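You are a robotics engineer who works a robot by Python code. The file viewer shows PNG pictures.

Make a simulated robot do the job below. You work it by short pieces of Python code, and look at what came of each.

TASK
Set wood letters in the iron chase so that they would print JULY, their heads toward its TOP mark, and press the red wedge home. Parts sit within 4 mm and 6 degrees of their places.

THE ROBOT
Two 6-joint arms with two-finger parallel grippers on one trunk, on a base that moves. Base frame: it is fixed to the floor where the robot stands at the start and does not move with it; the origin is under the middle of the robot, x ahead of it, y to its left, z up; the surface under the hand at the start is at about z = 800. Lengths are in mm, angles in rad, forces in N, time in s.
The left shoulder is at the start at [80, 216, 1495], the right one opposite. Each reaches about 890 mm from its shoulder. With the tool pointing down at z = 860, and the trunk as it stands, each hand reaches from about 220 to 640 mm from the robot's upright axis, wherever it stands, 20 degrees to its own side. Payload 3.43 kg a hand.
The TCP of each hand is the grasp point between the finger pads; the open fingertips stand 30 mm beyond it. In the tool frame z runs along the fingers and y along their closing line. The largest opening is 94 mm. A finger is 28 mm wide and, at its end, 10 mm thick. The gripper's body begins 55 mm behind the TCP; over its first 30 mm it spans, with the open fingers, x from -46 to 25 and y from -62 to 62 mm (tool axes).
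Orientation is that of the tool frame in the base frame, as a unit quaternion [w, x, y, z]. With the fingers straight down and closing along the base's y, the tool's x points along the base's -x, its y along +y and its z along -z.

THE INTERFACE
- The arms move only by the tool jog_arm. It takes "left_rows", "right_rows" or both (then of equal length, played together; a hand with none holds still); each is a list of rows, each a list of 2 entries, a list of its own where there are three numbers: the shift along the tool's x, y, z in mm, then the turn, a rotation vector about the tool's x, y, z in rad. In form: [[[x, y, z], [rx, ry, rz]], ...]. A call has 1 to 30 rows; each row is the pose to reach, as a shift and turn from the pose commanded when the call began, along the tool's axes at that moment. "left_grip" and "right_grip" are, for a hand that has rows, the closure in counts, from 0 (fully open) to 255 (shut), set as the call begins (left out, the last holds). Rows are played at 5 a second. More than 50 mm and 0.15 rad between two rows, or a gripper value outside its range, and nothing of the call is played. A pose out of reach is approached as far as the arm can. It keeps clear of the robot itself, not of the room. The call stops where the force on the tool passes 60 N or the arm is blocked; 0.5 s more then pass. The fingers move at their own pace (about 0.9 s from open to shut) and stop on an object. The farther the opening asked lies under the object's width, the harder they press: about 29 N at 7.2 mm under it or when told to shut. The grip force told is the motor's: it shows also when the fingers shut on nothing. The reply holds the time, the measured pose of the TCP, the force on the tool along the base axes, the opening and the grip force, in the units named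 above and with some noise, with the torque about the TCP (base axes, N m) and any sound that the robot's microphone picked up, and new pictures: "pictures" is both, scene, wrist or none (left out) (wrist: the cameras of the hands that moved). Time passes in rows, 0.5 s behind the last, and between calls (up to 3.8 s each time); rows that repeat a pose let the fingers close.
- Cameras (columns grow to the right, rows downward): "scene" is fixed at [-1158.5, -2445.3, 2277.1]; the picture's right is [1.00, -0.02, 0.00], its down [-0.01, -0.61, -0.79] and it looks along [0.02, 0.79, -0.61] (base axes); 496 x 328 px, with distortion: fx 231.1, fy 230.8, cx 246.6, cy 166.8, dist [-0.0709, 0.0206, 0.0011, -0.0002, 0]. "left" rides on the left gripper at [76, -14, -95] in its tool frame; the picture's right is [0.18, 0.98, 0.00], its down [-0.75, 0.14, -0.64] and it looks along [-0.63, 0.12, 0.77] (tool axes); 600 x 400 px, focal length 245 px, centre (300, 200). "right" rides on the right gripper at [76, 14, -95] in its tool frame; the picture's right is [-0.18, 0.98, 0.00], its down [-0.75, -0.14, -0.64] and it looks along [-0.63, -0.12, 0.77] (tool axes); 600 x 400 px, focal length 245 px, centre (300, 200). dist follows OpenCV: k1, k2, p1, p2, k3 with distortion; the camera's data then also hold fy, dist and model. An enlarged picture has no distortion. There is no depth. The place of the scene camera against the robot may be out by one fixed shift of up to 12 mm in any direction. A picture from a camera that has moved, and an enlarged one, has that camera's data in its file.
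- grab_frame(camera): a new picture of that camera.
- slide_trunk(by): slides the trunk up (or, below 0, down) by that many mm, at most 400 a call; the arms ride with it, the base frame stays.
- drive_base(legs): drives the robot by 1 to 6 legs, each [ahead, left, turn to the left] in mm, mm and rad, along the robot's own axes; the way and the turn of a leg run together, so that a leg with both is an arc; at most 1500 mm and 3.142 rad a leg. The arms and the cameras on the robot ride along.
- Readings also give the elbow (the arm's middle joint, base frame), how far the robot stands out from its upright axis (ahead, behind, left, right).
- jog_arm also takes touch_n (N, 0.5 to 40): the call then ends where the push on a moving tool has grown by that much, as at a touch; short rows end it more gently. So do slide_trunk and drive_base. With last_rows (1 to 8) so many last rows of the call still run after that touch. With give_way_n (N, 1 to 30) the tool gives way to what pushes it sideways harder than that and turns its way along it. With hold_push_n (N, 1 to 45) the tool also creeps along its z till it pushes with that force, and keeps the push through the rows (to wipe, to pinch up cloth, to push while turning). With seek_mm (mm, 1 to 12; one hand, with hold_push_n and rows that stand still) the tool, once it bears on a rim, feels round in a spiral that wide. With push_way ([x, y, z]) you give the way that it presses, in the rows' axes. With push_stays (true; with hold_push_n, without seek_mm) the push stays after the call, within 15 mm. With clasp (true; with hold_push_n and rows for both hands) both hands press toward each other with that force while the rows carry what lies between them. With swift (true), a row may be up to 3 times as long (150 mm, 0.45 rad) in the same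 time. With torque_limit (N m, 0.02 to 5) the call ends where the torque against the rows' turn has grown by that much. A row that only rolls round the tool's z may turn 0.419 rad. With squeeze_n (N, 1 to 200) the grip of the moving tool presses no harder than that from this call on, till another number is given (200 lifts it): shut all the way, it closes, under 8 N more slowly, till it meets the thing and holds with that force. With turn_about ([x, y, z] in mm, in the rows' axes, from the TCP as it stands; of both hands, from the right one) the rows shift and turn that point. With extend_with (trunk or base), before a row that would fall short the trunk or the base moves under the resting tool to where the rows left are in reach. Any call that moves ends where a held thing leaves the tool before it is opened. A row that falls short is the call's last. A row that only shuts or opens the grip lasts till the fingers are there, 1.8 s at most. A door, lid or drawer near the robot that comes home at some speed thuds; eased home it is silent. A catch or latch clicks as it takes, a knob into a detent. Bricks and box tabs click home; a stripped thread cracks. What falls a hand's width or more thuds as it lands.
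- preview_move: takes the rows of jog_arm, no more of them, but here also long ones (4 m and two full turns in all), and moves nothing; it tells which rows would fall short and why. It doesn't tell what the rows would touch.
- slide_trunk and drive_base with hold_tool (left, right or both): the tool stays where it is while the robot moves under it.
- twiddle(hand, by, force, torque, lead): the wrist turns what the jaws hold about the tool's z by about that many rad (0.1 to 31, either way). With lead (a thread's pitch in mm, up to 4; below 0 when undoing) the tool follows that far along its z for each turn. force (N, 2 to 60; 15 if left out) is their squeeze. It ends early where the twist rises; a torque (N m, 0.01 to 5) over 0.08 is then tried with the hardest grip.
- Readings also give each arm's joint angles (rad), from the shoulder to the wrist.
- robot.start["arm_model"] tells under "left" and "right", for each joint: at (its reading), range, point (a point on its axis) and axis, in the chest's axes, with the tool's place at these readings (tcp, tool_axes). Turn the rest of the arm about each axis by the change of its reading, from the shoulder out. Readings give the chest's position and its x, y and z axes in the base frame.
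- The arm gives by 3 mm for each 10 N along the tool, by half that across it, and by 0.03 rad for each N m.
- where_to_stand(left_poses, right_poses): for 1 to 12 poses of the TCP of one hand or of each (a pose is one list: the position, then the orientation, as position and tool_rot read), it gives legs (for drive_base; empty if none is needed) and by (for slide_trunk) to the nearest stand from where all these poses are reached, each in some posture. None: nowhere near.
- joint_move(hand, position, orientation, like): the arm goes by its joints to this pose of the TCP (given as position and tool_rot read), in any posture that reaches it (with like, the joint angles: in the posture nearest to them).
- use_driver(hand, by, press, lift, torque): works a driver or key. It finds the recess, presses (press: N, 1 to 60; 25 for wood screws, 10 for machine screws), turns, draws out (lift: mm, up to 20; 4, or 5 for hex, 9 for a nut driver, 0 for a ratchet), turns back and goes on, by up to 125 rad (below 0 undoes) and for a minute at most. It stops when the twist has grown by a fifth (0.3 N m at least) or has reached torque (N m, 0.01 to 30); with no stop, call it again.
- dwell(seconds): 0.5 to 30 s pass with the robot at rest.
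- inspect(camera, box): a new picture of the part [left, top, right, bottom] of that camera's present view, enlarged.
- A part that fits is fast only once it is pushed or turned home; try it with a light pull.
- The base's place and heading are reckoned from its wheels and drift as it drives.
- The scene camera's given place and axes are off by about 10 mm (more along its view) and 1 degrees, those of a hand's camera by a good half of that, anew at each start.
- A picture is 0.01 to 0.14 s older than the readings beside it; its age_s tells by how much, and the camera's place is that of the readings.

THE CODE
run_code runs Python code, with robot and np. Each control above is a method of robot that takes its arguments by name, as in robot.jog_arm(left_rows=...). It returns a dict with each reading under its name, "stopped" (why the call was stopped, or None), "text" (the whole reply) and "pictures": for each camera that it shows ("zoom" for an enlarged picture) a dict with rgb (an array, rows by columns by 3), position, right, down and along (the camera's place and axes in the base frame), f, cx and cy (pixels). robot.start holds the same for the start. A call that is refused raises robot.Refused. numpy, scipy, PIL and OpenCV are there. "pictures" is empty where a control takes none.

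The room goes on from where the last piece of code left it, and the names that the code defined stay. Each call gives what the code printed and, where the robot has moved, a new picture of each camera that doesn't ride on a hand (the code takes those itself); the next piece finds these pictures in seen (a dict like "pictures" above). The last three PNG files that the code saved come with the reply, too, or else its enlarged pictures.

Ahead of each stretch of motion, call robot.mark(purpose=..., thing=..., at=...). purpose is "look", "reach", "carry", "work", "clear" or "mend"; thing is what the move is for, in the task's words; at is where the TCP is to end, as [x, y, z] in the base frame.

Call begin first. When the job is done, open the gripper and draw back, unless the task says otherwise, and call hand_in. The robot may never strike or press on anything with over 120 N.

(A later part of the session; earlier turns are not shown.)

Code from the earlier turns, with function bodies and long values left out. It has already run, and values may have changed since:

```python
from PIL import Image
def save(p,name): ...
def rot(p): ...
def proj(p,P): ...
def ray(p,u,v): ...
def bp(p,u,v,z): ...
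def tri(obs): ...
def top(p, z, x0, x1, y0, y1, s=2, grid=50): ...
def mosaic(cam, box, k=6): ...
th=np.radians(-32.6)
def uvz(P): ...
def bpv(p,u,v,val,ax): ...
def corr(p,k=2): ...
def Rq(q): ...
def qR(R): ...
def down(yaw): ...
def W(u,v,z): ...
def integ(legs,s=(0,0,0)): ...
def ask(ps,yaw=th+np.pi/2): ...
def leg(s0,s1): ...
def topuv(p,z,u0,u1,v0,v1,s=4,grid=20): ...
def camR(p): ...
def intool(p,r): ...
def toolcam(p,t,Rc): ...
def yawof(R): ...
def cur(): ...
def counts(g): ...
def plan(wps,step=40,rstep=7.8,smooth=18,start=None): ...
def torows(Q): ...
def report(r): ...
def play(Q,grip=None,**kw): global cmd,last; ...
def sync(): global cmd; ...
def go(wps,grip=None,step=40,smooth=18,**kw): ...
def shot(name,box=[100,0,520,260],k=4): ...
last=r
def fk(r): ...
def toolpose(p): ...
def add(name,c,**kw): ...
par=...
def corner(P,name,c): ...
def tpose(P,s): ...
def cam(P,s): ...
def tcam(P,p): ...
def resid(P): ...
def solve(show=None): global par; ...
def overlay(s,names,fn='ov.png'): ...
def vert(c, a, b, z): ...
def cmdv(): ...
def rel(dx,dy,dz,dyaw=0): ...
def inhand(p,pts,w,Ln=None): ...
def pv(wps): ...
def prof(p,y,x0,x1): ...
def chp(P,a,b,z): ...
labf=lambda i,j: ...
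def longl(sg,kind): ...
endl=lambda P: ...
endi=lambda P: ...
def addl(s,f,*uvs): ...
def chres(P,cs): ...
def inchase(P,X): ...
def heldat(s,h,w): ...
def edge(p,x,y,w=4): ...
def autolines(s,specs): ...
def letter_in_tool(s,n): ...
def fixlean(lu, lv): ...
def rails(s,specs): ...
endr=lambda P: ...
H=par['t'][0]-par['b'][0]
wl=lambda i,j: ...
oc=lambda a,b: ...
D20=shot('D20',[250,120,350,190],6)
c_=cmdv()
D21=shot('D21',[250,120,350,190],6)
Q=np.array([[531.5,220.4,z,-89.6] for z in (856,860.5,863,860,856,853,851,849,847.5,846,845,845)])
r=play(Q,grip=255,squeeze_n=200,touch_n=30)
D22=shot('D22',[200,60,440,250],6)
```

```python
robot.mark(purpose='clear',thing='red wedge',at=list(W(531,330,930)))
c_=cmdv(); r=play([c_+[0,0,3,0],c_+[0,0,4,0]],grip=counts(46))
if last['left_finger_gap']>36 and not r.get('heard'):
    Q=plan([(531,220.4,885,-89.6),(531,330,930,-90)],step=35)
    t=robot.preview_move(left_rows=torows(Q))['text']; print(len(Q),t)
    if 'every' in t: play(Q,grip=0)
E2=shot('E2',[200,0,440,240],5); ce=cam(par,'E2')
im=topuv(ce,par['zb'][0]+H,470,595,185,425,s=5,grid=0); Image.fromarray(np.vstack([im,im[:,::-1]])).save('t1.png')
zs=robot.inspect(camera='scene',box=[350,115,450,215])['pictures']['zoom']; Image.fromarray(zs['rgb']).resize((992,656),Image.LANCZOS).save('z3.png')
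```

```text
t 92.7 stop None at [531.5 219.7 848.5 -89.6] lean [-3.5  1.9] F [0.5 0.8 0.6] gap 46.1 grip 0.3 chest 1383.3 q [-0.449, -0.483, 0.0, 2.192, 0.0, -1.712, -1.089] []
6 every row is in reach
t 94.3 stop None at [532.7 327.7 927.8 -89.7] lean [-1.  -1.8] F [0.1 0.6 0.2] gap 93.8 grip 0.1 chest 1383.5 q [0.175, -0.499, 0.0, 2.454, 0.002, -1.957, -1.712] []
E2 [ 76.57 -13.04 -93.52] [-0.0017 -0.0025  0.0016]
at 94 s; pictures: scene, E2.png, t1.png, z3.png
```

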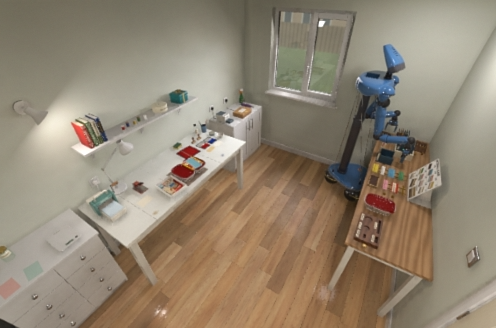

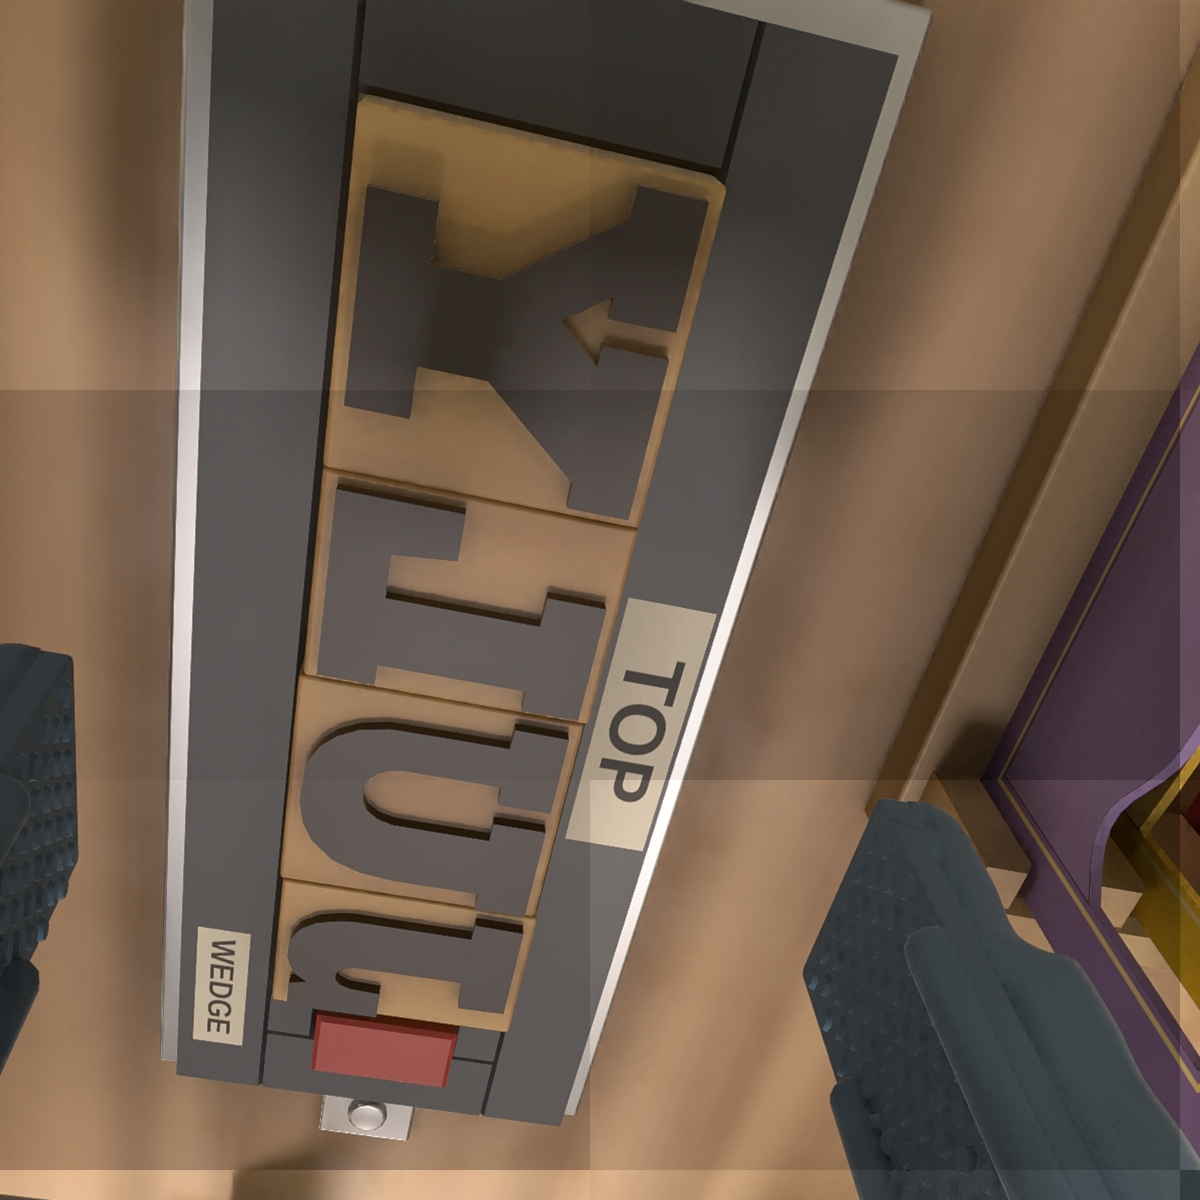

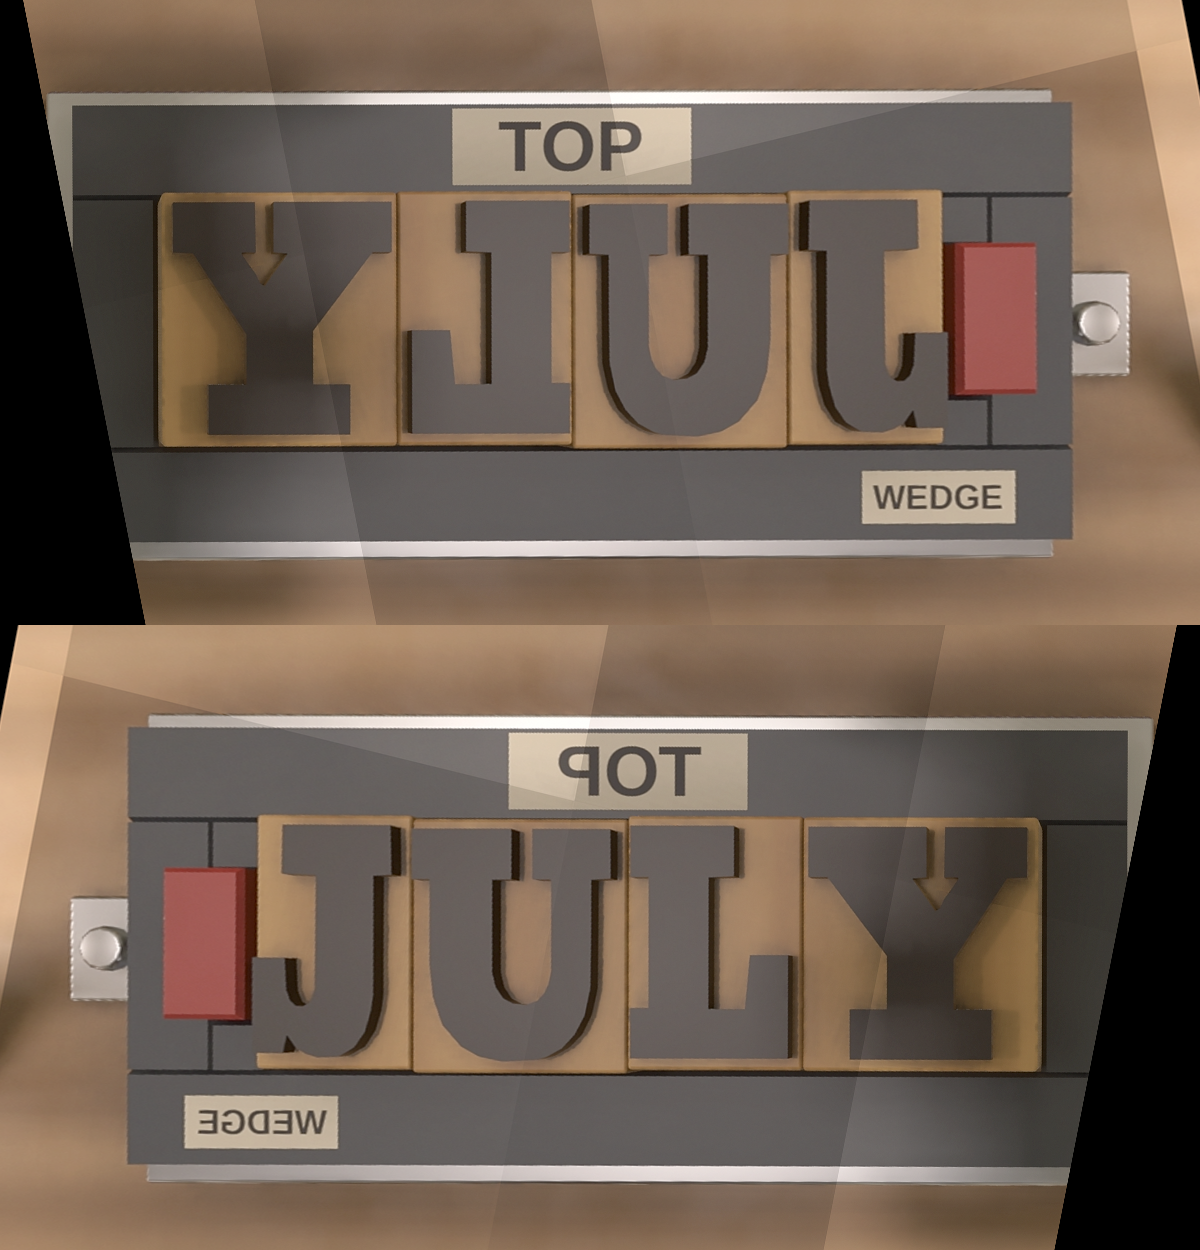

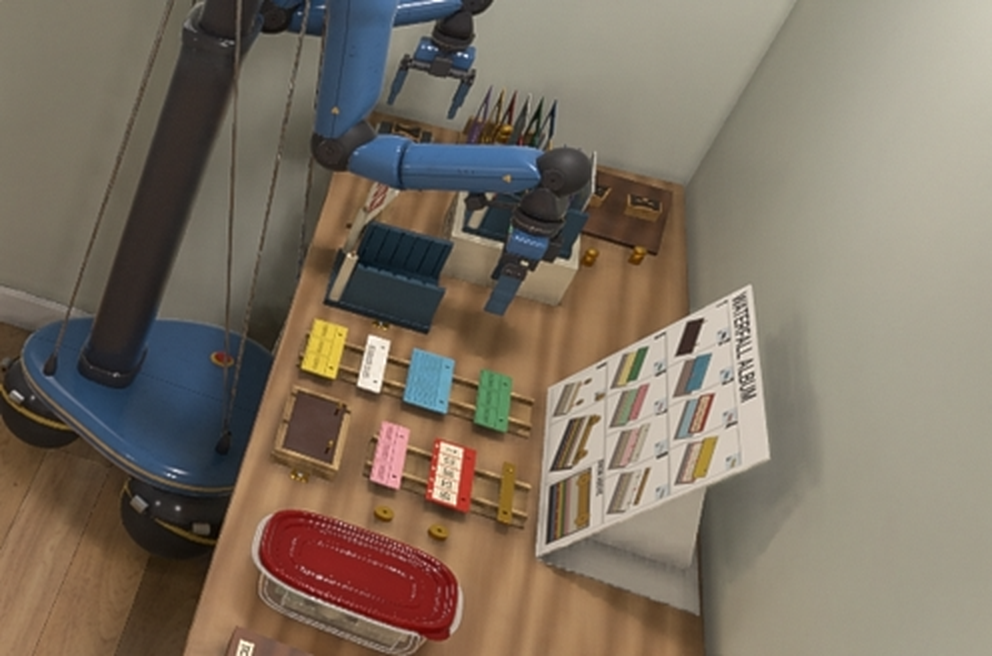

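Request:
hand_in()

```text
Handed in.
```

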